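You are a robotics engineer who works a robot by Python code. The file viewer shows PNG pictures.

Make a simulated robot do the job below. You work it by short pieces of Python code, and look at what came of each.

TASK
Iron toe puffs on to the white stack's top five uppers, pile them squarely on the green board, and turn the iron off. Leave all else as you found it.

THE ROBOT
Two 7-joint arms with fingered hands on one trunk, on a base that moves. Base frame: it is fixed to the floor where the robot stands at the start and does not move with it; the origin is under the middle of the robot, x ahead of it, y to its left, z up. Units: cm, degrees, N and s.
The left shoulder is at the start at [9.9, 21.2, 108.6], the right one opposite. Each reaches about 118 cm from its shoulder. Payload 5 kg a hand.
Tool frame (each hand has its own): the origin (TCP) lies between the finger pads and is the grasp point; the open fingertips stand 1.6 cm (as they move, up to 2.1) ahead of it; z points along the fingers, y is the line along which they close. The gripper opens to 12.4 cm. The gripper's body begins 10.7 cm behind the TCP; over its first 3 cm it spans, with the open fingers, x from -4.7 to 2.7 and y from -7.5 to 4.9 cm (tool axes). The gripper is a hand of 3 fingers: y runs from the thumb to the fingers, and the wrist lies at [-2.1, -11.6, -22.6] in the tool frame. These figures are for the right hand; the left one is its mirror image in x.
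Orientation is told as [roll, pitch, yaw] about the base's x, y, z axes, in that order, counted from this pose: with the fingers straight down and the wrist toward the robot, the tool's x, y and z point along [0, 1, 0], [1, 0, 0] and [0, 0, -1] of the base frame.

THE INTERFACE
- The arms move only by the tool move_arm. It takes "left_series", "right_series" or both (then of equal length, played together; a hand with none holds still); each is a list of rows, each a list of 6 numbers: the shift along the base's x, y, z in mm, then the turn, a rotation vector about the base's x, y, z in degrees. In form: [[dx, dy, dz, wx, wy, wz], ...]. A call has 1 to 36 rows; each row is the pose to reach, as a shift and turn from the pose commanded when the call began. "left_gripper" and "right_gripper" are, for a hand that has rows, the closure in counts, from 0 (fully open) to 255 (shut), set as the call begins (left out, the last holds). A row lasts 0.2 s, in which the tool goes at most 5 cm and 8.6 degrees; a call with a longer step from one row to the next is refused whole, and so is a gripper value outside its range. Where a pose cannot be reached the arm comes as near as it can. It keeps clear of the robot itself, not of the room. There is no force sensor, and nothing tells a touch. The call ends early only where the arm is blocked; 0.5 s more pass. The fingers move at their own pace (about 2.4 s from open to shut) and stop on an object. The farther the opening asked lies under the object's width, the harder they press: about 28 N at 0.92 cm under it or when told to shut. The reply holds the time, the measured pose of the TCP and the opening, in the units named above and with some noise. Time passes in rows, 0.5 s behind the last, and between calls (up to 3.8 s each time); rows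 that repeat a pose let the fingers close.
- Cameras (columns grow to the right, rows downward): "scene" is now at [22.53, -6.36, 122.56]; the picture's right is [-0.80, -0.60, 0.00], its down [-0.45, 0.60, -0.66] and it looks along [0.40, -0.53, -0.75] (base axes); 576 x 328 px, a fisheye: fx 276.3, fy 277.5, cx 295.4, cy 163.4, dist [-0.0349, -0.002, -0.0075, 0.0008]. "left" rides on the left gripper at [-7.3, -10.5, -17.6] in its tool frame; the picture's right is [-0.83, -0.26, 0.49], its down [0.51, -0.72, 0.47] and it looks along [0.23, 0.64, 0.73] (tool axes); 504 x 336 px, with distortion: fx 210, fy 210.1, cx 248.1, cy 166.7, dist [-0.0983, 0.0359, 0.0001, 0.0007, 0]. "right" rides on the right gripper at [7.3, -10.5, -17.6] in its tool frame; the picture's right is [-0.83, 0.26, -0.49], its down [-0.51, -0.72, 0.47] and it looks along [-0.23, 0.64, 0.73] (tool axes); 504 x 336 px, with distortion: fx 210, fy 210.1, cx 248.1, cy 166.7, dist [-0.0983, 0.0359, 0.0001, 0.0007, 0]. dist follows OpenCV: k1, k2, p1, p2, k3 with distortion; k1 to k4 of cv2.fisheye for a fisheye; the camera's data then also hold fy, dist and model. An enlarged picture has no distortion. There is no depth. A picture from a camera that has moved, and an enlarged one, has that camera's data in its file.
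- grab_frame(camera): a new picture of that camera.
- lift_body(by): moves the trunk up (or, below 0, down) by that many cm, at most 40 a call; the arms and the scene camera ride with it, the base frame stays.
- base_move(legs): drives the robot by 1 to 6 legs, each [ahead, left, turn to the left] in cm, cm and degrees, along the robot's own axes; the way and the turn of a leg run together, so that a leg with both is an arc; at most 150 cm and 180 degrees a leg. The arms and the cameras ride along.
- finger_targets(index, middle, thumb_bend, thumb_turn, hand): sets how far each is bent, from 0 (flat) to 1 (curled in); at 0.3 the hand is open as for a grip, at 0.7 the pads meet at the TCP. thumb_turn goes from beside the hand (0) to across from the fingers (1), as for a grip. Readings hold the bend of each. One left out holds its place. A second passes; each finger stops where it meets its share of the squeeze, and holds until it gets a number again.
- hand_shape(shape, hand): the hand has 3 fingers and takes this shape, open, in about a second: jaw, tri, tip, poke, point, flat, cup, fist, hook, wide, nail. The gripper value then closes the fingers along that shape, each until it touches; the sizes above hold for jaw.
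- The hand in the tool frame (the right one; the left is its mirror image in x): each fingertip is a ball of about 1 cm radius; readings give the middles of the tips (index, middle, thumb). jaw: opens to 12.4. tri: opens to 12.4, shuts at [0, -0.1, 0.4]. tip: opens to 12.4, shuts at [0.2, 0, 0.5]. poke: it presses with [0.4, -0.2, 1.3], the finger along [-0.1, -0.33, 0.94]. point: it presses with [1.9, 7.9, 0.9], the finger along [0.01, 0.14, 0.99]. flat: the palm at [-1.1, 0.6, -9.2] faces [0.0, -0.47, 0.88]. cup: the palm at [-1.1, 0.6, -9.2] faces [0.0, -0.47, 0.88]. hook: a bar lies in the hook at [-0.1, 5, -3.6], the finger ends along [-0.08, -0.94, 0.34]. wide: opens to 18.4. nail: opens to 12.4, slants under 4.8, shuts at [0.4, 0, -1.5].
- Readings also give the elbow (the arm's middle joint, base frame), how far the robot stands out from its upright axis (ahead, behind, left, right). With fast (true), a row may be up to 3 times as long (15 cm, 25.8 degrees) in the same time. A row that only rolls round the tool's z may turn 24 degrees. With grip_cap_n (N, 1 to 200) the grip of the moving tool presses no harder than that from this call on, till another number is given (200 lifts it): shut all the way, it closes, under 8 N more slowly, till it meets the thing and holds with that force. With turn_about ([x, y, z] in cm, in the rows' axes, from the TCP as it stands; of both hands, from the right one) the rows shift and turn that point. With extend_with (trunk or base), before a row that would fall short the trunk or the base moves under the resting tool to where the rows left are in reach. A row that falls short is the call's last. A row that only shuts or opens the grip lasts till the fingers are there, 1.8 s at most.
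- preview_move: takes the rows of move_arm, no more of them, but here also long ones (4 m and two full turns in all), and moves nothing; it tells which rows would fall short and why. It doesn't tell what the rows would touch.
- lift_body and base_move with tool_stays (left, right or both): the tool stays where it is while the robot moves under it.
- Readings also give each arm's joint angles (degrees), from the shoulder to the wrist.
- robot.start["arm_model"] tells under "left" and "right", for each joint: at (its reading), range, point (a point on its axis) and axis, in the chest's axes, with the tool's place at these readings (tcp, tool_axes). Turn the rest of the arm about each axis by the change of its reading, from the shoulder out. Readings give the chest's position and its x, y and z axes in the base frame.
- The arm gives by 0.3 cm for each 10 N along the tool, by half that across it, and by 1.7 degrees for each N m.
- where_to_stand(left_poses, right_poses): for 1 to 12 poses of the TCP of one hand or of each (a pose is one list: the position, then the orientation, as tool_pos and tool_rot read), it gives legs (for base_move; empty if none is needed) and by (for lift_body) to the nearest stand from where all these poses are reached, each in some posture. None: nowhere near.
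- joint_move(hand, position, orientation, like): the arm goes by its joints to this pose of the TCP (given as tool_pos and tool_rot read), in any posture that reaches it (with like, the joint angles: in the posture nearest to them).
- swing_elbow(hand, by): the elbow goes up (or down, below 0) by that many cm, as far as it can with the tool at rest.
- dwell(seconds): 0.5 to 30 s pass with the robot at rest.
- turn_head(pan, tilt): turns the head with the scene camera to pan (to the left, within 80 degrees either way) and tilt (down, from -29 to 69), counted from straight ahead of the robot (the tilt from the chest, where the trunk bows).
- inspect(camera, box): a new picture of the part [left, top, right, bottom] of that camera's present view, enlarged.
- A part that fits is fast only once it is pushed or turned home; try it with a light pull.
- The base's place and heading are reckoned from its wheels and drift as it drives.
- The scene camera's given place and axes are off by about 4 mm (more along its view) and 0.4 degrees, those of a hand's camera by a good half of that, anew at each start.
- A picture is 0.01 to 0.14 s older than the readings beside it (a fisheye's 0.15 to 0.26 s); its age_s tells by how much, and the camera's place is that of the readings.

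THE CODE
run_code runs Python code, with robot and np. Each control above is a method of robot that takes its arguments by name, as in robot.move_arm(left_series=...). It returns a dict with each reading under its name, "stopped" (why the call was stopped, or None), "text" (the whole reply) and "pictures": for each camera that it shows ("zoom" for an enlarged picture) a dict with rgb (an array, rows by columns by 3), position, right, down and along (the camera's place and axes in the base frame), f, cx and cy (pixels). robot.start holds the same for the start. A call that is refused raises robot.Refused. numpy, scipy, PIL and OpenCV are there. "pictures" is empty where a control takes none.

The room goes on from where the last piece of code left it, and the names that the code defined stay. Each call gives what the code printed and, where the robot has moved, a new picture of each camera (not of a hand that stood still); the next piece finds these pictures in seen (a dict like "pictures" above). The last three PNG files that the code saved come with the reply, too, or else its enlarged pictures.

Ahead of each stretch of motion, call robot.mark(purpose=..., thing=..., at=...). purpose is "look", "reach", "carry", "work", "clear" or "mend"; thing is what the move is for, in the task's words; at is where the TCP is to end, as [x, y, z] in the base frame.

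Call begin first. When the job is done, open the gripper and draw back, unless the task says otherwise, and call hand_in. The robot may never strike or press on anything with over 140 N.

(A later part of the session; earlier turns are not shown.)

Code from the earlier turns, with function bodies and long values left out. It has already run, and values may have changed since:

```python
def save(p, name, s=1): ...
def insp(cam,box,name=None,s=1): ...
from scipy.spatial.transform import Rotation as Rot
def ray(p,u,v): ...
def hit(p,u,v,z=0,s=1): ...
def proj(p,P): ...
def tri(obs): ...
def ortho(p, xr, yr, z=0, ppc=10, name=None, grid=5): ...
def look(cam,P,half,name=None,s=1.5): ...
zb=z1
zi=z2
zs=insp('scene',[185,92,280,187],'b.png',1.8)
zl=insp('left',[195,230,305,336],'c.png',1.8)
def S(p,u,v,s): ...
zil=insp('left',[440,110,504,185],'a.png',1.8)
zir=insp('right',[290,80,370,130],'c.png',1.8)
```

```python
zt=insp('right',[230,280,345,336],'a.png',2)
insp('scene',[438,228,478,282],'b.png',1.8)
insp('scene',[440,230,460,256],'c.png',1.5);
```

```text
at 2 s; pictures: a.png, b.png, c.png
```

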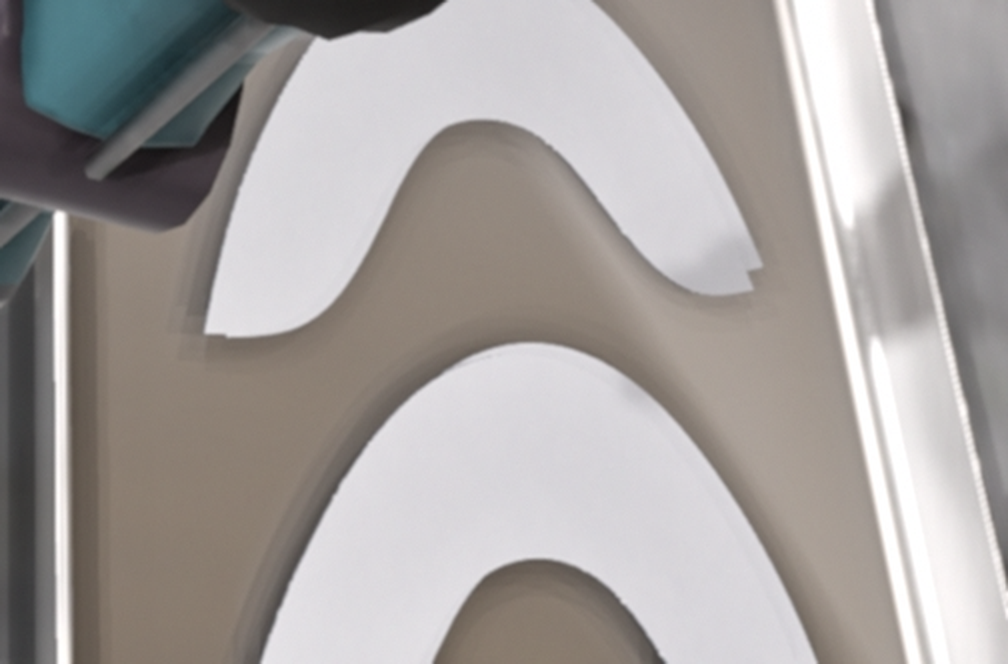

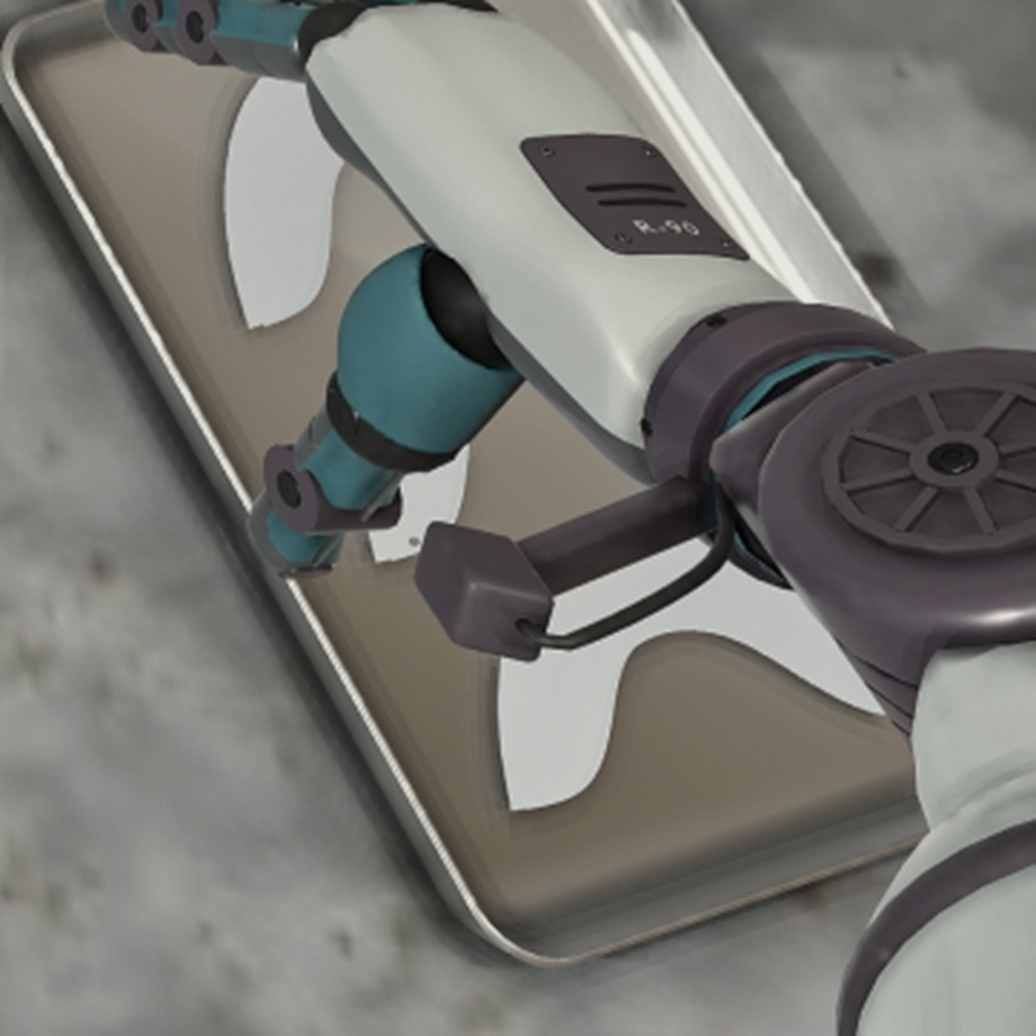

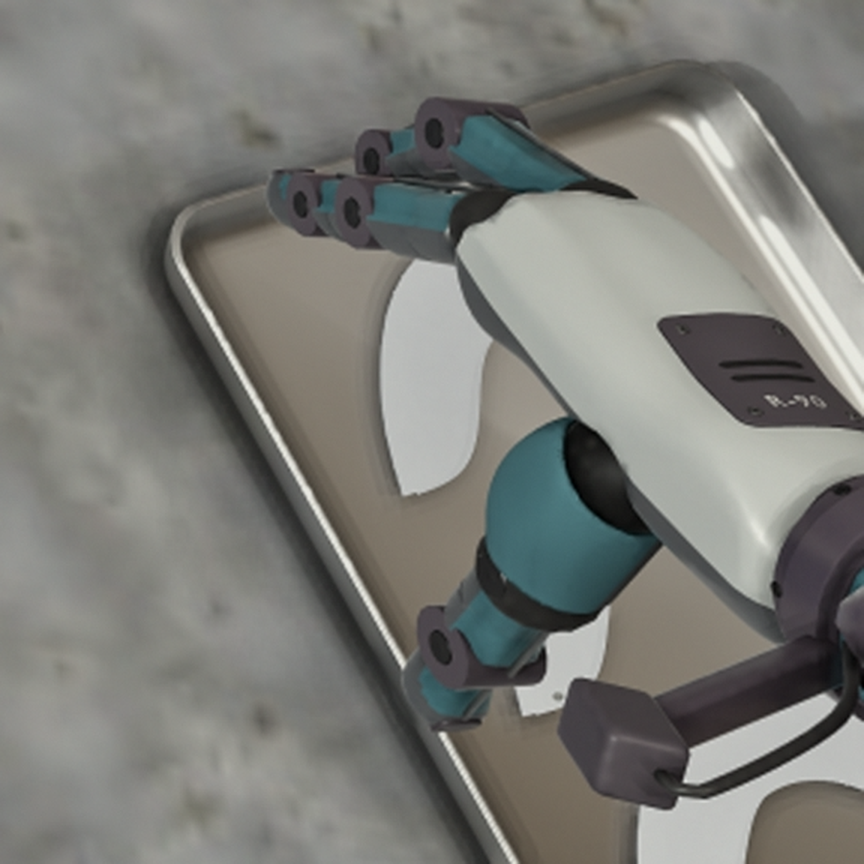

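```python
pts={'soletip':((378,657),(838,462),None),'rimtip':((385,645),(839,455),None),'0':((435,370),(694,239),None),'2':((427,325),(655,206),(546,382)),'3':((401,341),(645,232),(514,374)),
'ptr':((422,413),(711,272),None),'brickFL':((200,670),(685,548),None),'brickRL':((182,231),None,(287,271)),'spring':((395,148),(522,120),(612,97)),'rearL':((257,283),(468,222),(372,325)),'neck':((412,528),(770,364),None),'springbase':((474,163),(600,88),(672,193))}
for k,(a,b,c) in pts.items():
    obs=[S(zi,*a,1.5)]
    if b: obs.append(S(zil,*b,1.8))
    if c: obs.append(S(zir,*c,1.8))
    X,e=tri(obs); print(k,X,np.round(e,2))
ortho(zt,(35,62),(-92,-68),0.5,30,'a.png',grid=2)
zs=insp('scene',[185,92,280,187])
ortho(zs,(66,108),(10,52),34,24,'b.png',grid=5)
ortho(zb,(-8,40),(24,72),0.5,20,'c.png',grid=5);
```

```text
soletip [ 93.06 -84.25   5.06] [0.43 0.43]
rimtip [ 93.12 -83.99   6.03] [0.42 0.42]
0 [104.3  -85.9   11.18] [0.39 0.39]
2 [107.82 -87.81   9.11] [0.64 0.44 0.22]
3 [106.8  -86.37   9.12] [0.63 0.44 0.21]
ptr [102.77 -85.66  10.02] [0.42 0.42]
brickFL [ 92.65 -77.33   3.44] [0.4 0.4]
brickRL [118.27 -82.67   2.05] [0.24 0.24]
spring [113.05 -84.12  15.08] [0.51 0.34 0.18]
rearL [113.44 -84.39   4.47] [0.73 0.33 0.42]
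neck [ 97.83 -84.74   8.28] [0.19 0.19]
springbase [113.14 -88.16  14.13] [0.61 0.53 0.14]
at 2 s; pictures: a.png, b.png, c.png
```

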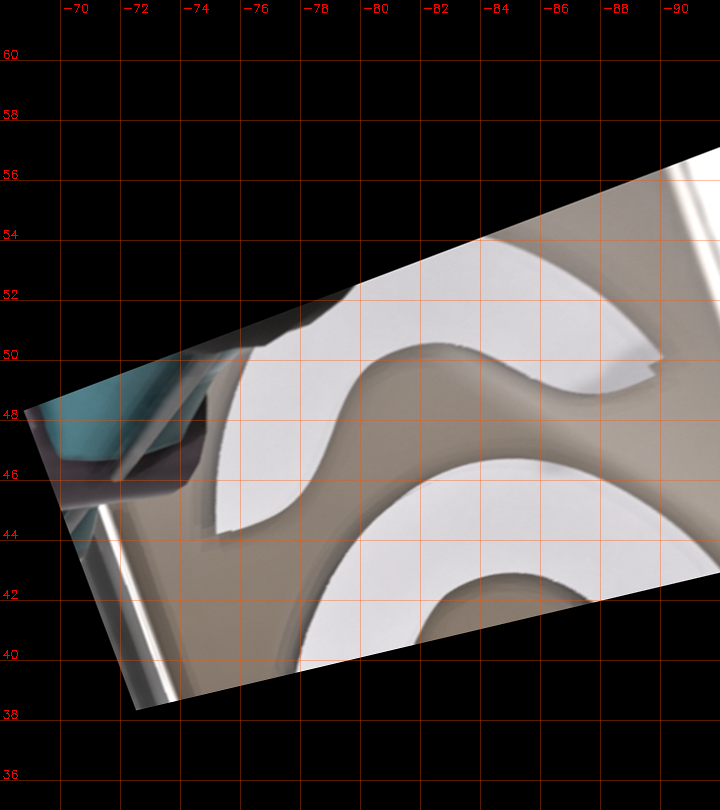

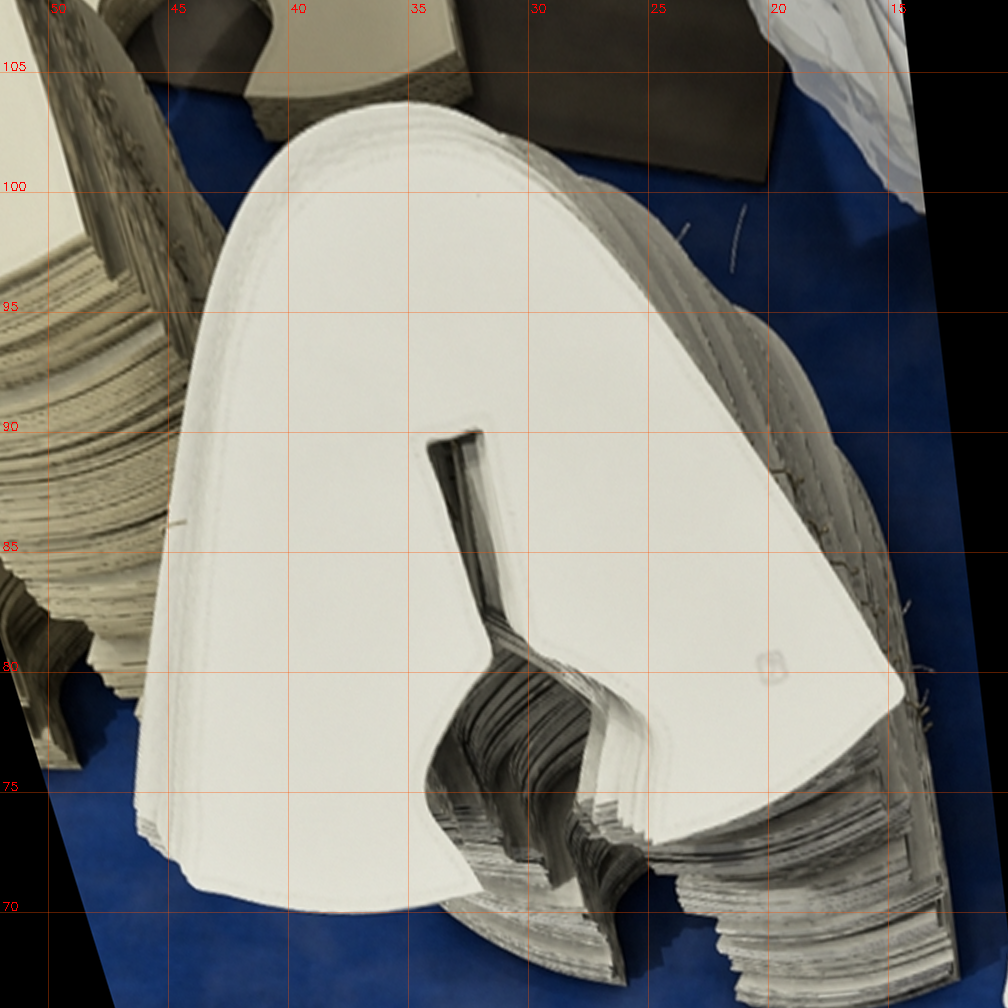

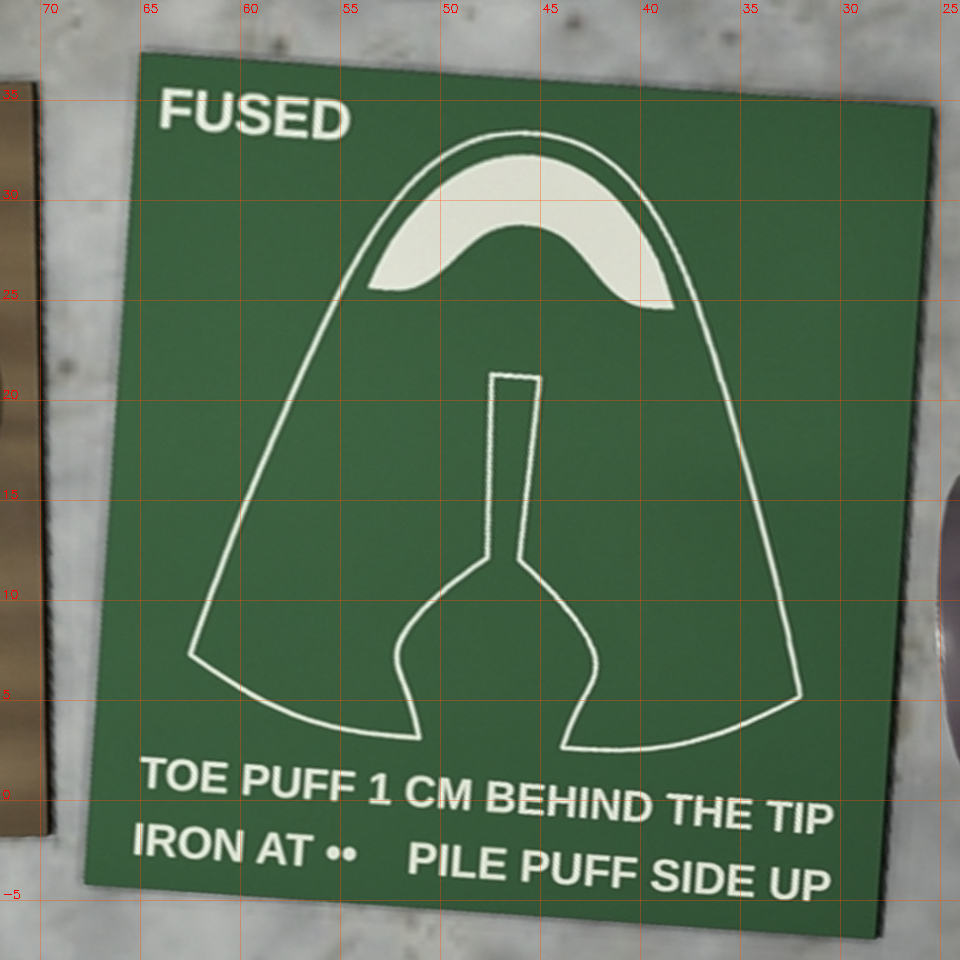

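```python
zsw2=insp('scene',[400,0,455,4],'a.png',1.6)
zsw3=insp('left',[305,0,345,6],'b.png',1.8)
print({a:b for a,b in zsw2.items() if a!='rgb'})
```

```text
{'position': array([ 24.48,   0.58, 121.06]), 'right': array([ 0.09, -1.  ,  0.  ]), 'down': array([-0.86, -0.07, -0.5 ]), 'along': array([ 0.5 ,  0.04, -0.87]), 'f': 1736.5, 'cx': -806.8, 'cy': 1604.3, 'age_s': 0.204}
at 2 s; pictures: a.png, b.png
```

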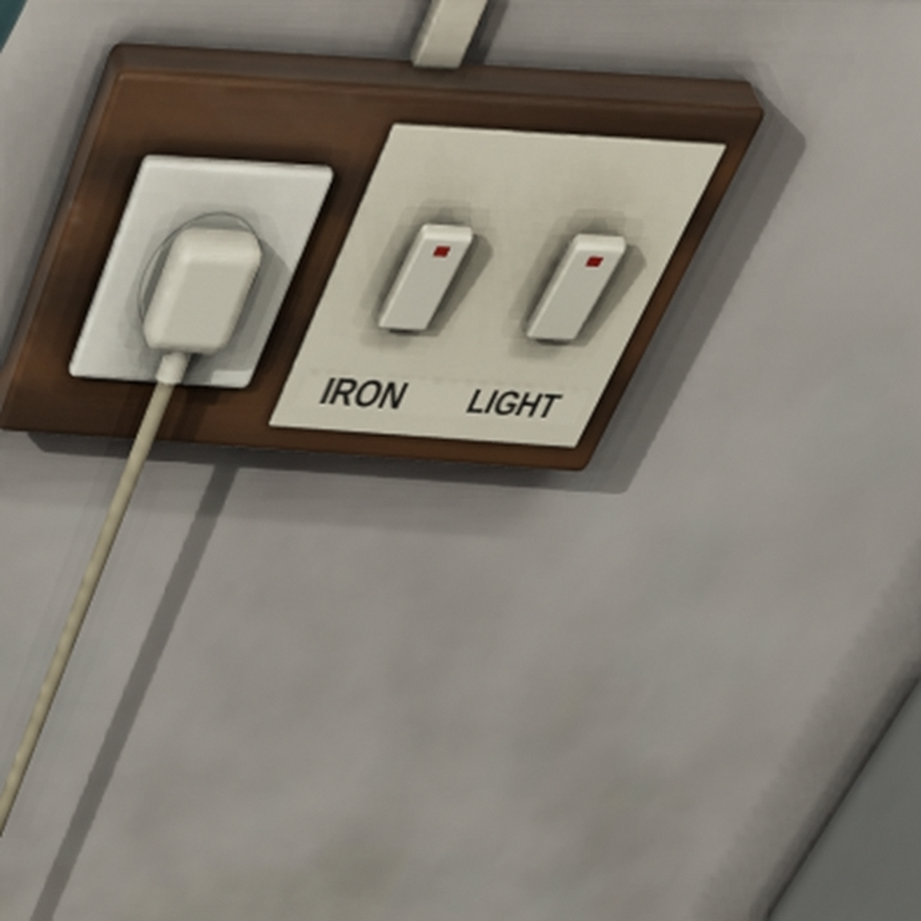

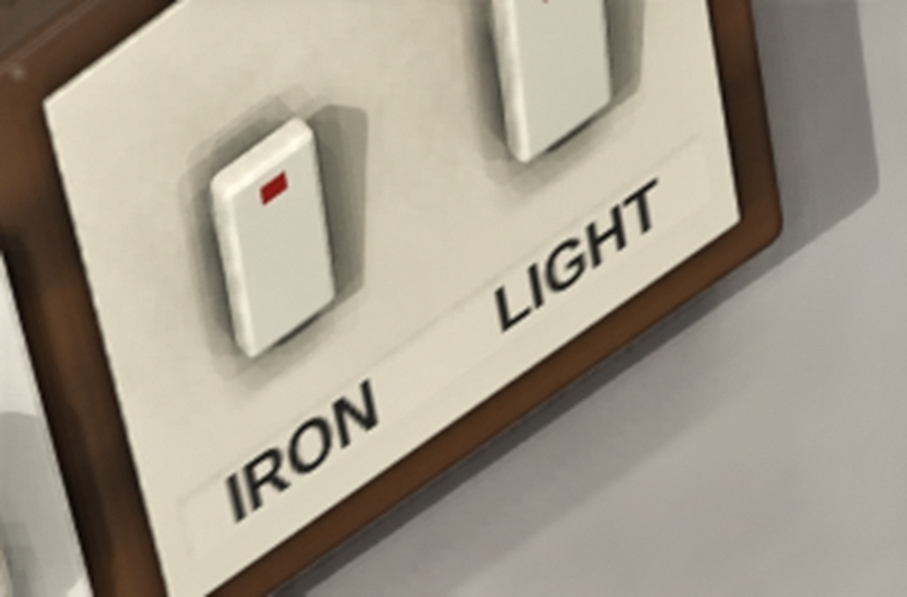

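```python
R0=np.array([[0,1,0],[1,0,0],[0,0,-1.]]).T
def RM(rpy): return Rot.from_euler('xyz',rpy,degrees=True).as_matrix()@R0
def RPY(M): return Rot.from_matrix(M@R0.T).as_euler('xyz',degrees=True)
AM=robot.start['arm_model']
def fk(h,q,full=False):
    m=AM[h];R=np.eye(3);t=np.zeros(3);P=[];A=[]
    for i in range(7):
        a=np.array(m['axis'][i]);a=a/np.linalg.norm(a);p=np.array(m['point'][i])
        P.append(R@p+t);A.append(R@a)
        Ri=Rot.from_rotvec(a*np.radians(q[i]-m['at'][i])).as_matrix()
        t=t+R@(p-Ri@p);R=R@Ri
    X=R@np.array(m['tcp'])+t;M=R@np.array(m['tool_axes']).T
    return (X,M,np.array(P),np.array(A)) if full else (X,M)
def ik(h,X,M,chest,q0,it=120):
    cp,C=chest; Xc=C.T@(np.array(X)-cp);Mc=C.T@M
    lo,hi=np.array(AM[h]['range']).T;q=np.array(q0,float)
    for k in range(it):
        x,m,P,A=fk(h,q,True)
        e=np.r_[Xc-x,30*Rot.from_matrix(Mc@m.T).as_rotvec()]
        if np.linalg.norm(e)<.02:break
        J=np.r_[np.cross(A,x-P).T,30*A.T]
        w=np.ones(7)
        for _ in range(2):
            Jw=J*w;dq=np.degrees(w*(Jw.T@np.linalg.solve(Jw@Jw.T+4*np.eye(6),e)))
            w[((q+dq>hi-2)&(dq>0))|((q+dq<lo+2)&(dq<0))]=0.02
        dq*=min(1,12/max(1e-9,abs(dq).max()));q=np.clip(q+dq,lo+1,hi-1)
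    return q,np.linalg.norm(e),C@P[3]+cp
tray=[[44,-85,0.5,0,0,21],[61,-78,0.5,0,0,21]]
iron=[[106,-87.5,12,0,0,-80],[106,-87.5,9,0,0,-115],[106,-87.5,9,0,0,-45]]
stack=[[100,35,35,0,0,15],[98,35,46,0,0,15]]
print('R all',robot.where_to_stand(right_poses=tray+iron+stack)['text'])
print('tray+stack',robot.where_to_stand(right_poses=tray+stack)['text'])
print('iron+stack',robot.where_to_stand(right_poses=iron+stack)['text'])
for lp in ([[8,56,2,0,0,90]],[[8,56,2,0,0,0]],[[8,38,2,0,0,90]],[[5,56,2,0,-55,0]],[[8,36,2,55,0,0]]):
    print(lp,robot.where_to_stand(right_poses=tray+iron+stack,left_poses=lp)['text'])
```

```text
R all legs: None
by: None
tray+stack legs: [[22.5, -22.5, 0.0], [0.0, 0.0, 30.0]]
by: -20.0
iron+stack legs: [[52.5, -37.5, 0.0], [0.0, 0.0, 60.0]]
by: -20.0
[[8, 56, 2, 0, 0, 90]] legs: None
by: None
[[8, 56, 2, 0, 0, 0]] legs: None
by: None
[[8, 38, 2, 0, 0, 90]] legs: None
by: None
[[5, 56, 2, 0, -55, 0]] legs: None
by: None
[[8, 36, 2, 55, 0, 0]] legs: None
by: None
at 2 s; pictures: scene
```

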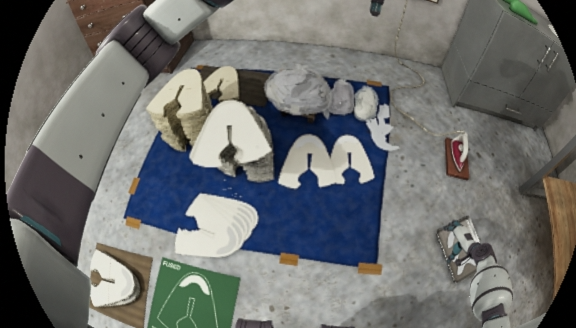

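```python
def Rz(a): return Rot.from_euler('z',a,degrees=True).as_matrix()
def Ry(a): return Rot.from_euler('y',a,degrees=True).as_matrix()
def Rx(a): return Rot.from_euler('x',a,degrees=True).as_matrix()
def chest_at(x,y,h,cx=10,cz=88,pit=50): return (np.array([x,y,0])+Rz(h)@np.array([cx,0,cz]),Rz(h)@Ry(pit))
rng=np.random.default_rng(0)
def reach(h,pose,chest,n=3):
    best=None
    seeds=[[50,30,0,60,70 if h=='right' else -70,-20,-50 if h=='right' else 50],[70,20,0,60,0,0,0],[40,60,0,50,-70 if h=='right' else 70,20,50 if h=='right' else -50]]
    for q0 in seeds[:n]:
        q,e,el=ik(h,pose[:3],RM(pose[3:]),chest,q0,60)
        if best is None or e<best[1]: best=(q,e,el)
        if e<.1:break
    return best
import time;t=time.time()
for st in [(40,-25,0),(45,-25,0),(50,-25,0),(50,-30,15),(45,-20,0),(55,-20,0),(50,-15,0),(50,-25,-15)]:
    ch=chest_at(*st)
    print(st,[round(reach('right',p,ch)[1],1) for p in tray+iron+stack],[round(reach('left',p,ch)[1],1) for p in [[8,56,2,0,0,90],[8,38,2,0,0,90],[8,38,2,0,0,135],[75,22,34,0,0,90],[75,22,34,0,-60,15]]])
print(time.time()-t)
```

```text
(40, -25, 0) [np.float64(0.0), np.float64(0.0), np.float64(0.0), np.float64(0.0), np.float64(0.0), np.float64(11.5), np.float64(10.4)] [np.float64(0.0), np.float64(0.0), np.float64(0.0), np.float64(0.0), np.float64(0.0)]
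(45, -25, 0) [np.float64(0.0), np.float64(0.0), np.float64(0.0), np.float64(0.0), np.float64(0.0), np.float64(10.6), np.float64(11.5)] [np.float64(0.9), np.float64(0.0), np.float64(0.0), np.float64(0.0), np.float64(0.0)]
(50, -25, 0) [np.float64(0.0), np.float64(0.0), np.float64(0.0), np.float64(0.0), np.float64(0.0), np.float64(13.0), np.float64(12.8)] [np.float64(3.8), np.float64(0.0), np.float64(0.0), np.float64(1.1), np.float64(0.0)]
(50, -30, 15) [np.float64(0.0), np.float64(0.0), np.float64(0.0), np.float64(0.0), np.float64(0.0), np.float64(3.7), np.float64(4.0)] [np.float64(1.9), np.float64(0.0), np.float64(0.0), np.float64(0.0), np.float64(0.0)]
(45, -20, 0) [np.float64(0.0), np.float64(0.0), np.float64(0.0), np.float64(0.0), np.float64(0.0), np.float64(6.3), np.float64(5.9)] [np.float64(0.0), np.float64(0.0), np.float64(0.0), np.float64(0.7), np.float64(0.0)]
(55, -20, 0) [np.float64(0.0), np.float64(0.0), np.float64(0.0), np.float64(0.0), np.float64(0.0), np.float64(6.7), np.float64(7.5)] [np.float64(4.4), np.float64(0.0), np.float64(0.0), np.float64(4.2), np.float64(0.0)]
(50, -15, 0) [np.float64(0.0), np.float64(0.0), np.float64(0.0), np.float64(0.0), np.float64(0.0), np.float64(0.5), np.float64(1.7)] [np.float64(0.0), np.float64(0.0), np.float64(0.0), np.float64(3.6), np.float64(0.0)]
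(50, -25, -15) [np.float64(0.0), np.float64(0.0), np.float64(0.0), np.float64(0.0), np.float64(0.0), np.float64(21.1), np.float64(19.4)] [np.float64(7.9), np.float64(0.6), np.float64(0.0), np.float64(0.7), np.float64(0.0)]
4.365755796432495
at 2 s; pictures: none, as the robot has not moved
```

```python
Rp=[[42,-87,0.5,0,0,21],[108,-89,11,0,0,-80],[107,-89,8,0,0,-115],[107,-89,8,0,0,-45],[101,39,35,0,0,15],[99,40,50,0,0,15]]
Lp=[[5,58,2,0,0,90],[5,38,2,0,0,90],[72,22,34,0,0,90],[70,38,34,0,0,105]]
t=time.time()
for h in (15,25,35):
  for x,y in [(42,-22),(50,-22),(58,-22),(42,-14),(50,-14),(58,-14),(50,-30),(58,-30)]:
    ch=chest_at(x,y,h)
    print((x,y,h),np.array([reach('right',p,ch)[1] for p in Rp]).round(1),np.array([reach('left',p,ch)[1] for p in Lp]).round(1))
print(time.time()-t)
```

```text
(42, -22, 15) [0. 0. 0. 0. 0. 0.] [0. 0. 0. 0.]
(50, -22, 15) [0.  0.  0.  0.  0.  0.5] [0.5 0.  1.7 0. ]
(58, -22, 15) [0.8 0.  0.  0.  1.  3.4] [5.  0.  4.3 0. ]
(42, -14, 15) [0. 0. 0. 0. 0. 0.] [0. 0. 0. 0.]
(50, -14, 15) [2.2 0.  0.  0.  0.  0. ] [0.  0.  2.7 0. ]
(58, -14, 15) [5. 0. 0. 0. 0. 0.] [1.8 0.  5.2 1. ]
(50, -30, 15) [0.  0.  0.  0.  8.3 7.8] [4.4 0.  0.  0. ]
(58, -30, 15) [ 0.   0.   0.   0.  10.4 10.5] [8.4 0.4 1.2 0. ]
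(42, -22, 25) [0. 0. 0. 0. 0. 0.] [0. 0. 0. 0.]
(50, -22, 25) [0.5 0.  0.  0.  0.  0. ] [0.  0.  0.1 0. ]
(58, -22, 25) [3.9 0.  0.  0.  0.  0. ] [2.4 0.  3.3 0. ]
(42, -14, 25) [2.6 0.  0.  0.  0.  0. ] [0. 0. 0. 0.]
(50, -14, 25) [5.1 0.  0.  0.  0.  0. ] [0.  0.  0.9 0. ]
(58, -14, 25) [7.7 0.  0.  0.  0.  0. ] [0.  0.  4.1 0.2]
(50, -30, 25) [0. 0. 0. 0. 0. 0.] [2.1 0.  0.  0. ]
(58, -30, 25) [0.  0.  0.  0.  0.9 1.4] [6.2 0.  0.4 0. ]
(42, -22, 35) [0.5 0.  0.  0.  0.  0. ] [0. 0. 0. 0.]
(50, -22, 35) [3.3 0.  0.  0.  0.  0. ] [0. 0. 0. 0.]
(58, -22, 35) [6.2 0.  0.  0.  0.  0. ] [0.2 0.  1.7 0. ]
(42, -14, 35) [5.3 0.  0.  0.  0.  0. ] [0. 0. 0. 0.]
(50, -14, 35) [7.6 0.  0.  0.  0.  0. ] [0. 0. 0. 0.]
(58, -14, 35) [10.4  0.   0.   0.   0.   0. ] [0.  0.  2.6 0. ]
(50, -30, 35) [0. 0. 0. 0. 0. 0.] [0.2 0.  0.  0. ]
(58, -30, 35) [2.5 0.  0.  0.  0.  0. ] [4.1 0.  0.  0. ]
8.639241218566895
at 2 s; pictures: none, as the robot has not moved
```

```python
ST={}
def upd(r,show=False):
    global ST
    ST.update({k:v for k,v in r.items() if k not in('pictures','text')})
    if show: print(r['text'])
    elif r.get('stopped'): print('STOPPED',r['stopped'],'\n',r['text'])
    return r
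robot.mark(purpose='reach',thing="iron's dial",at=[107,-87,9])
r=upd(robot.base_move(legs=[[37.0,-30.8,22]]),True)
```

```text
clock: 5.4
left_tool_pos: [120.13, -2.79, 97.71]
left_tool_rot: [0.0, 0.0, 22.7]
left_gripper_width: 12.32
left_shape: jaw
left_bend: [0.3, 0.3, 0.3, 0.97]
left_fingertips: [[-0.86, 7.09, 0.39], [1.68, 7.05, 0.45], [0.08, -7.2, 0.23]]
left_joint angles: [112.8, 13.2, -59.0, 97.9, 41.6, -106.2, 63.3]
left_elbow: [83.86, 24.75, 99.41]
right_tool_pos: [112.2, -61.46, 19.42]
right_tool_rot: [-0.1, 0.0, 22.7]
right_gripper_width: 12.36
right_shape: jaw
right_bend: [0.3, 0.3, 0.3, 0.97]
right_fingertips: [[0.95, 7.11, 0.41], [-1.62, 7.14, 0.55], [0.06, -7.3, 0.14]]
right_joint angles: [25.7, 33.4, 3.1, 58.8, 74.8, -25.2, -49.5]
right_elbow: [67.04, -65.47, 69.0]
trunk travel left (down, up): [-27.5, 28.8]
robot x, y, heading: [42.79, -23.87, 22.9]
stands out: [88.8, 29.7, 37.4, 71.1]
chest position: [50.75, -20.69, 109.73]
chest axes: [[0.7447, 0.3113, -0.5903], [-0.3856, 0.9227, 0.0002], [0.5447, 0.2275, 0.8072]]
head pan, tilt: [4.9, 60.1]
at 5 s; pictures: scene, right, left
```

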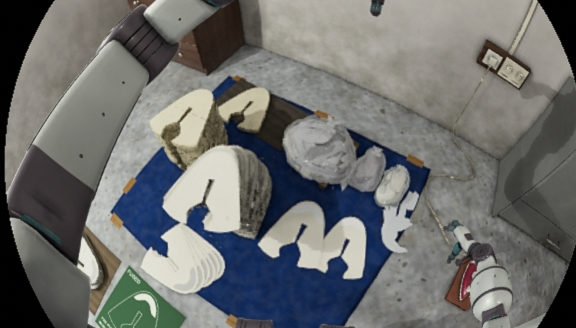

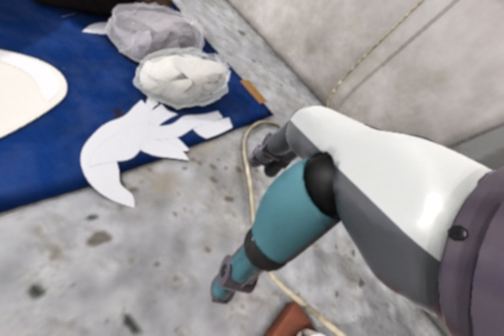

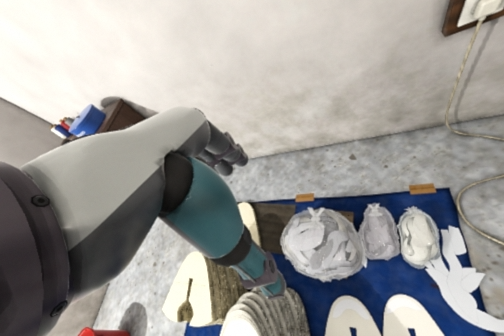

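```python
zsA=insp('scene',[160,140,265,240])
r=upd(robot.lift_body(by=-21,tool_stays='right'),True)
zsB=look('scene',[86,31,34],58,'a.png',1.8)
save(zsA,'b.png',1.8)
```

```text
clock: 9.0
left_tool_pos: [120.26, -2.99, 76.79]
left_tool_rot: [0.0, 0.2, 22.8]
left_gripper_width: 12.32
left_shape: jaw
left_bend: [0.3, 0.3, 0.3, 0.97]
left_fingertips: [[-0.86, 7.09, 0.39], [1.68, 7.05, 0.45], [0.08, -7.2, 0.23]]
left_joint angles: [120.1, 11.6, -54.3, 106.3, 39.7, -115.3, 65.2]
left_elbow: [89.58, 25.79, 74.65]
right_tool_pos: [112.31, -61.38, 19.51]
right_tool_rot: [-0.2, 0.0, 22.7]
right_gripper_width: 12.36
right_shape: jaw
right_bend: [0.3, 0.3, 0.3, 0.97]
right_fingertips: [[0.95, 7.11, 0.41], [-1.62, 7.14, 0.55], [0.06, -7.3, 0.14]]
right_joint angles: [8.8, 41.3, 21.7, 99.5, 57.4, -37.7, -15.6]
right_elbow: [60.95, -74.44, 56.53]
trunk travel left (down, up): [-6.5, 49.8]
robot x, y, heading: [42.8, -23.88, 22.9]
stands out: [88.8, 30.2, 36.0, 70.9]
chest position: [56.55, -18.11, 87.69]
chest axes: [[0.632, 0.2641, -0.7286], [-0.3856, 0.9227, 0.0], [0.6722, 0.281, 0.685]]
head pan, tilt: [4.9, 60.1]
at 9 s; pictures: scene, left, a.png, b.png
```

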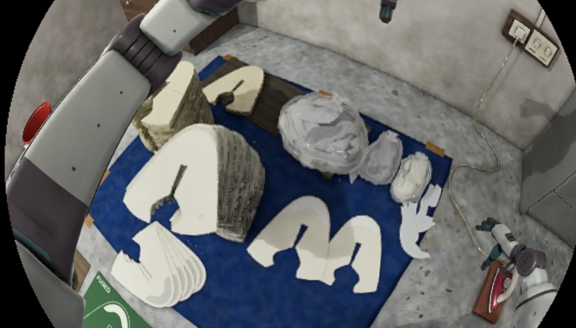

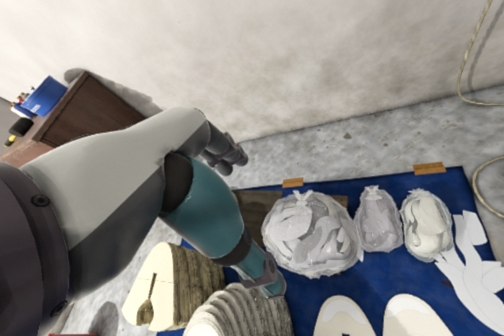

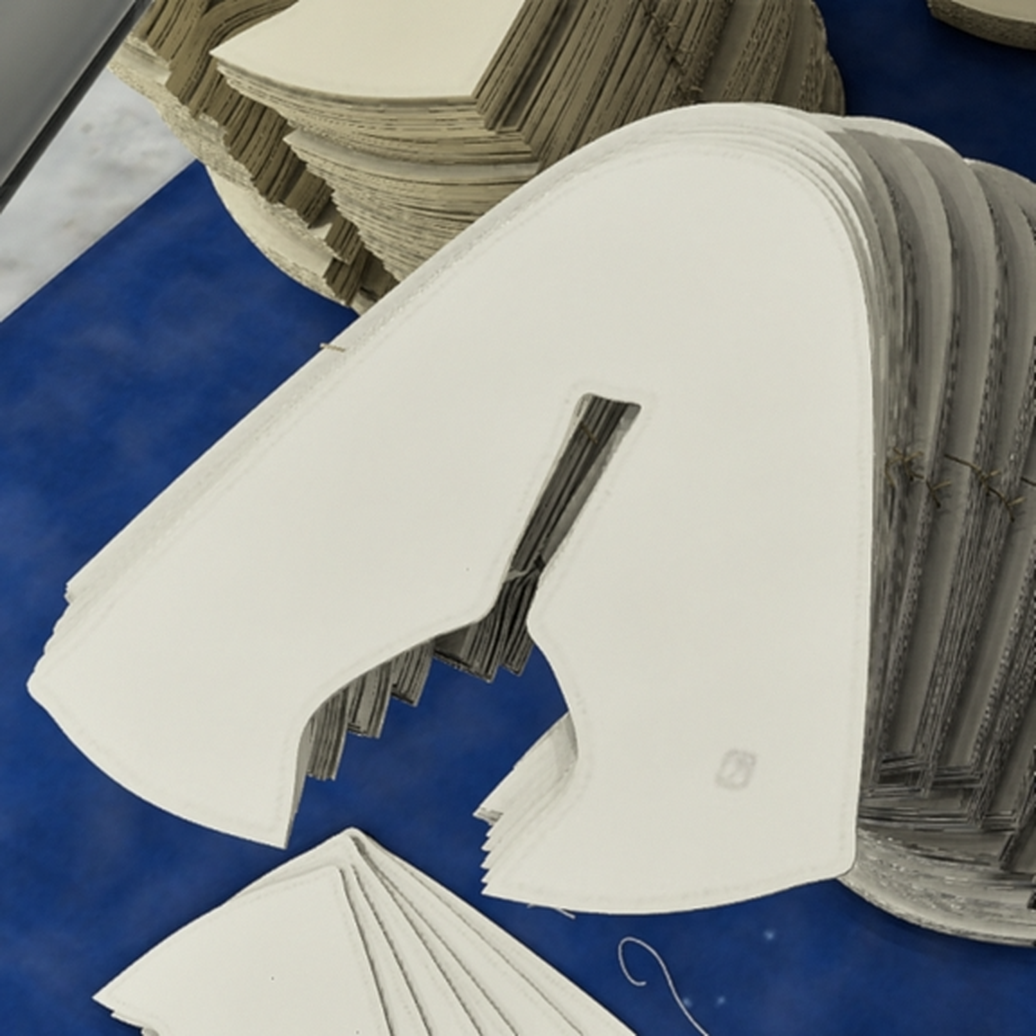

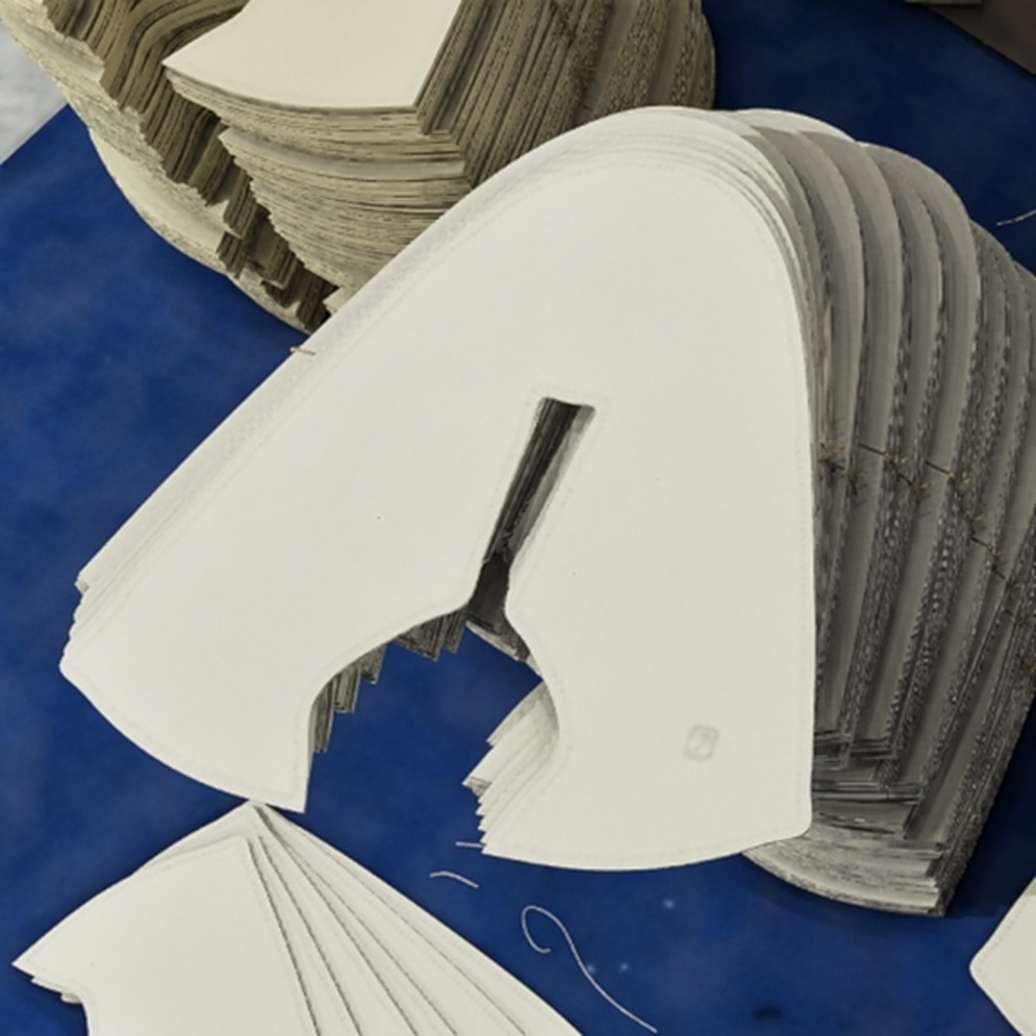

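```python
zsC=look('scene',[100,35,34],22)
ziB0=look('scene',[105,-87,8],30)
r=upd(robot.turn_head(pan=-80,tilt=58))
ziB=look('scene',[105,-87,8],30,'a.png',1.8)
ztB=look('scene',[52,-82,0],55,'b.png',1.8)
save(ziB0,'c.png',1.5)
```

```text
at 11 s; pictures: scene, a.png, b.png, c.png
```

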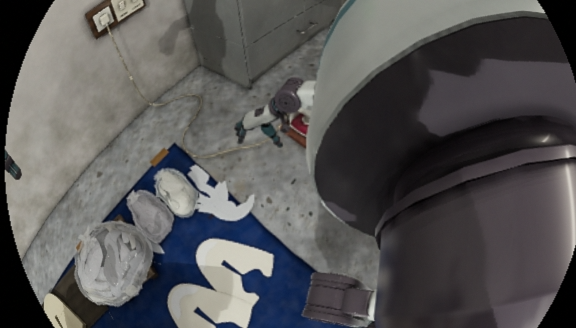

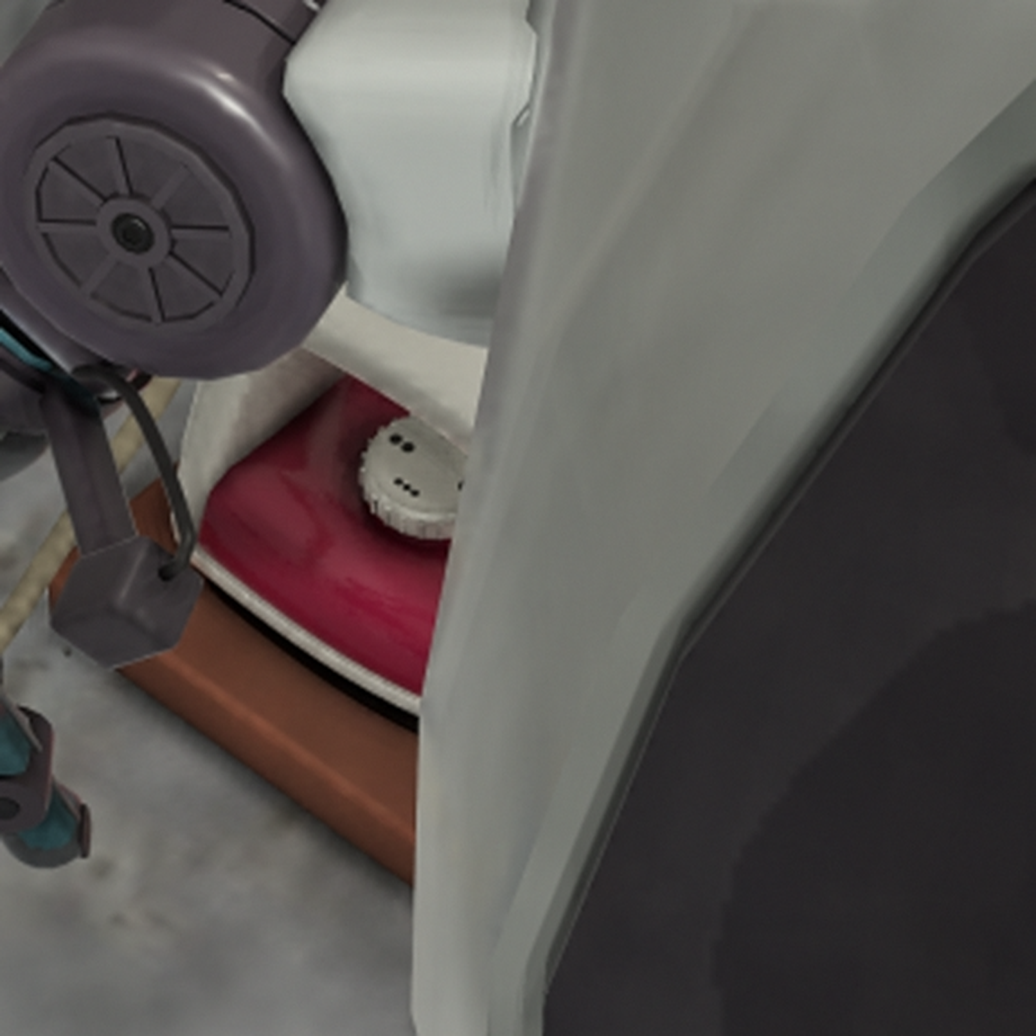

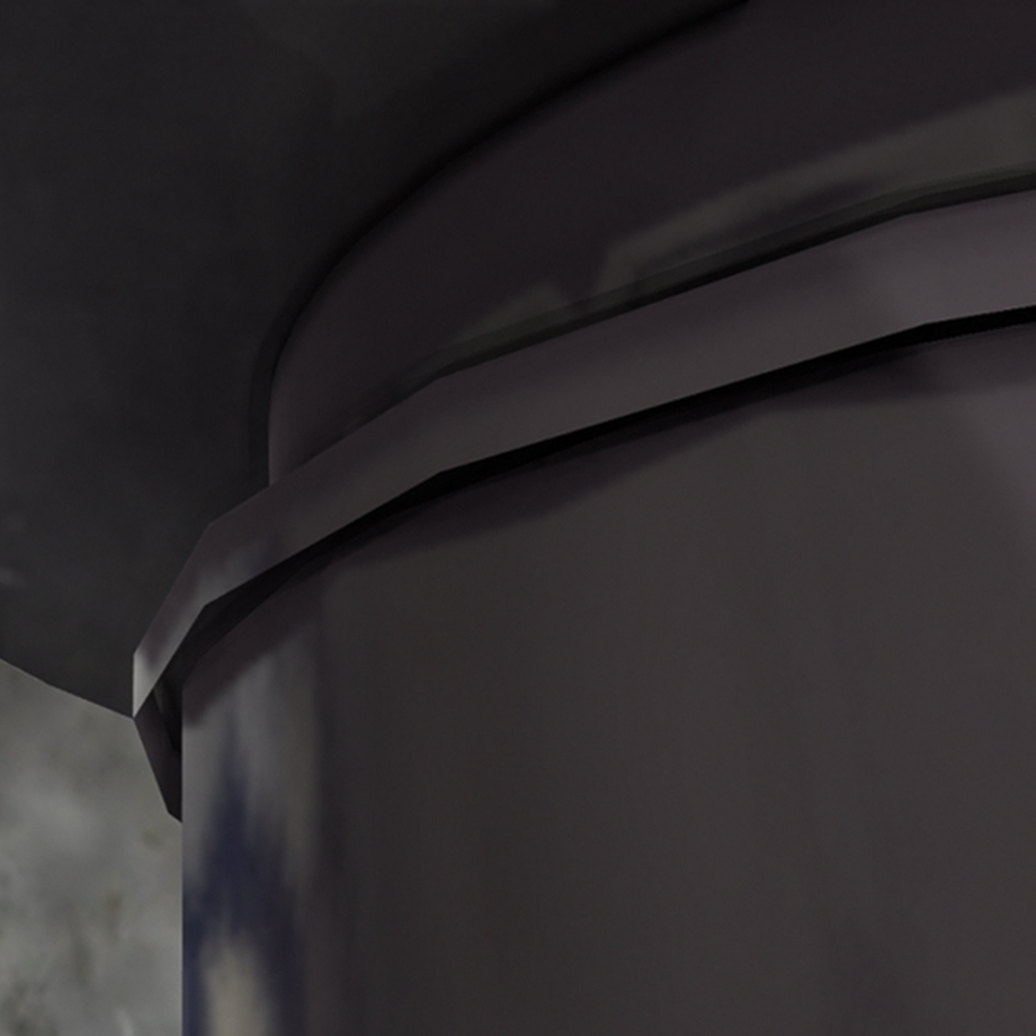

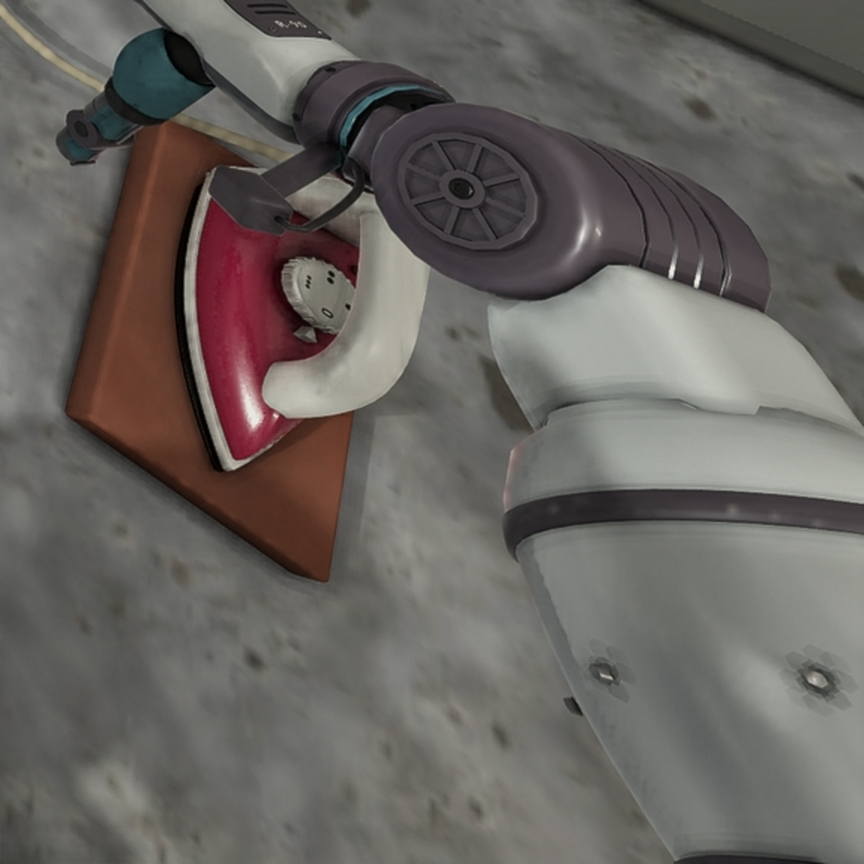

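```python
from scipy.spatial.transform import Slerp
CMD={}
def sync(h):
    CMD[h]=(np.array(ST[h+'_tool_pos'],float),RM(ST[h+'_tool_rot']))
sync('left');sync('right')
def asM(o): 
    o=np.array(o,float); return o if o.shape==(3,3) else RM(o)
def plan(h,wps,v=4.2,w=7.5,blend=2,start=None,ease=True):
    """wps: (pos, ori[, v]) ; returns absolute poses, one per row, corners rounded"""
    P0,M0=start or CMD[h]; Ps=[P0];Ms=[M0];T=[0.]
    for wp in wps:
        P=np.array(wp[0],float);M=Ms[-1] if wp[1] is None else asM(wp[1]);vv=wp[2] if len(wp)>2 else v
        ang=np.degrees(np.linalg.norm(Rot.from_matrix(M@Ms[-1].T).as_rotvec()))
        T.append(T[-1]+max(np.linalg.norm(P-Ps[-1])/vv,ang/w,1e-3));Ps.append(P);Ms.append(M)
    Ps=np.array(Ps);sl=Slerp(T,Rot.from_matrix(np.array(Ms)))
    b=blend if ease else 0
    n=int(np.ceil(T[-1]+b-1e-6)); k=(T[-1]+b)/n; out=[]
    for i in range(1,n+1):
        ts=np.clip(i*k-np.linspace(0,b,9),0,T[-1])
        P=np.stack([np.interp(ts,T,Ps[:,j]) for j in range(3)],-1).mean(0)
        out.append((P,sl(ts).mean().as_matrix()))
    out[-1]=(Ps[-1],Ms[-1])
    return out
def rows(h,poses):
    P0,M0=CMD[h]
    return [[float(x) for x in np.r_[(P-P0)*10,np.degrees(Rot.from_matrix(M@M0.T).as_rotvec())]] for P,M in poses]
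def state(h):
    P,M=CMD[h]
    print(h,'t',ST['clock'],'pos',ST[h+'_tool_pos'],'rot',ST[h+'_tool_rot'],'| cmd',P,RPY(M),'| w',ST[h+'_gripper_width'],'tips',ST[h+'_fingertips'],'q',ST[h+'_joint angles'],'elb',ST[h+'_elbow'])
def run(left=None,right=None,lg=None,rg=None,quiet=False,**kw):
    n=max(len(left or []),len(right or []))
    if left: left=left+[left[-1]]*(n-len(left))
    if right: right=right+[right[-1]]*(n-len(right))
    nc=int(np.ceil(n/36)); ch=int(np.ceil(n/nc))
    for s in range(0,n,ch):
        a=dict(kw)
        if left:
            a['left_series']=rows('left',left[s:s+ch])
            if lg is not None and s==0: a['left_gripper']=int(round(lg))
        if right:
            a['right_series']=rows('right',right[s:s+ch])
            if rg is not None and s==0: a['right_gripper']=int(round(rg))
        r=upd(robot.move_arm(**a))
        if left: CMD['left']=left[s:s+ch][-1]
        if right: CMD['right']=right[s:s+ch][-1]
        if r.get('stopped'):
            if left: sync('left')
            if right: sync('right')
            break
    if not quiet:
        if left: state('left')
        if right: state('right')
    return r
def prev(h,poses,step=1):
    ps=poses[::-1][::step][::-1]
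    while len(ps)>36: ps=ps[::-1][::2][::-1]
    r=robot.preview_move(**{h+'_series':rows(h,ps)}); print(r['text']); return r
def hold(h,n): return [CMD[h]]*n
upd(robot.turn_head(pan=0,tilt=62))
pl=plan('right',[([110,-66,26],[0,0,0]),([104,-82,25],[0,0,-80])])
print(len(pl)); prev('right',pl)
```

```text
16
every row is in reach
right fingertips at the last pose, as now bent (base frame): [[106.1, -88.8, 24.7], [103.6, -89.3, 24.6], [102.7, -74.9, 24.9]]
at 13 s; pictures: scene
```

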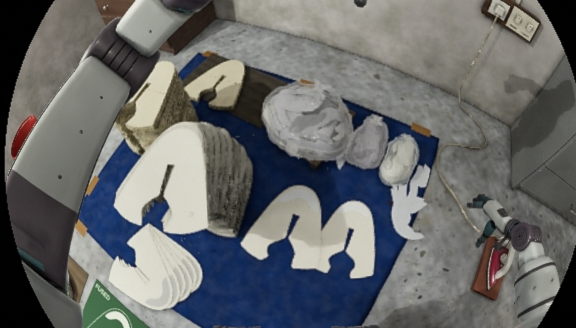

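```python
ziC=look('scene',[105,-87,8],22)
robot.mark(purpose='reach',thing="iron's dial",at=[106,-87.5,9])
run(right=pl)
upd(robot.hand_shape(shape='tip',hand='right'),True)
zr1=look('right',[105,-87,8],90,'a.png',2)
ziD=look('scene',[105,-87,12],35,'b.png',1.6)
save(ziC,'c.png',1.6)
```

```text
right t 16.5 pos [104.06, -81.92, 25.15] rot [0.0, 0.0, -80.0] | cmd [104. -82.  25.] [  0.   0. -80.] | w 12.36 tips [[0.95, 7.11, 0.41], [-1.62, 7.14, 0.55], [0.06, -7.3, 0.14]] q [28.9, 11.9, 51.5, 105.4, -9.4, -81.9, 57.1] elb [59.78, -53.35, 41.57]
clock: 17.4
left_tool_pos: [120.22, -2.93, 76.74]
left_tool_rot: [-0.1, 0.2, 22.7]
left_gripper_width: 12.32
left_shape: jaw
left_bend: [0.3, 0.3, 0.3, 0.97]
left_fingertips: [[-0.86, 7.09, 0.39], [1.68, 7.05, 0.45], [0.08, -7.2, 0.23]]
left_joint angles: [120.0, 11.6, -54.4, 106.2, 39.7, -115.3, 65.2]
left_elbow: [89.51, 26.21, 74.79]
right_tool_pos: [104.03, -81.92, 25.15]
right_tool_rot: [0.1, 0.0, -80.1]
right_gripper_width: 11.6
right_shape: tip
right_bend: [0.31, 0.9, 0.3, 0.97]
right_fingertips: [[-0.01, 7.15, 0.32], [-1.25, -0.32, -5.09], [0.06, -7.3, 0.14]]
right_joint angles: [28.9, 11.8, 51.6, 105.5, -9.3, -81.9, 57.1]
right_elbow: [59.73, -53.26, 41.33]
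trunk travel left (down, up): [-6.5, 49.8]
robot x, y, heading: [42.8, -23.88, 22.9]
stands out: [88.8, 30.2, 36.0, 85.4]
chest position: [56.57, -18.1, 87.69]
chest axes: [[0.6319, 0.2641, -0.7287], [-0.3856, 0.9227, 0.0], [0.6724, 0.281, 0.6848]]
head pan, tilt: [0.0, 62.0]
at 18 s; pictures: scene, right, a.png, b.png, c.png
```

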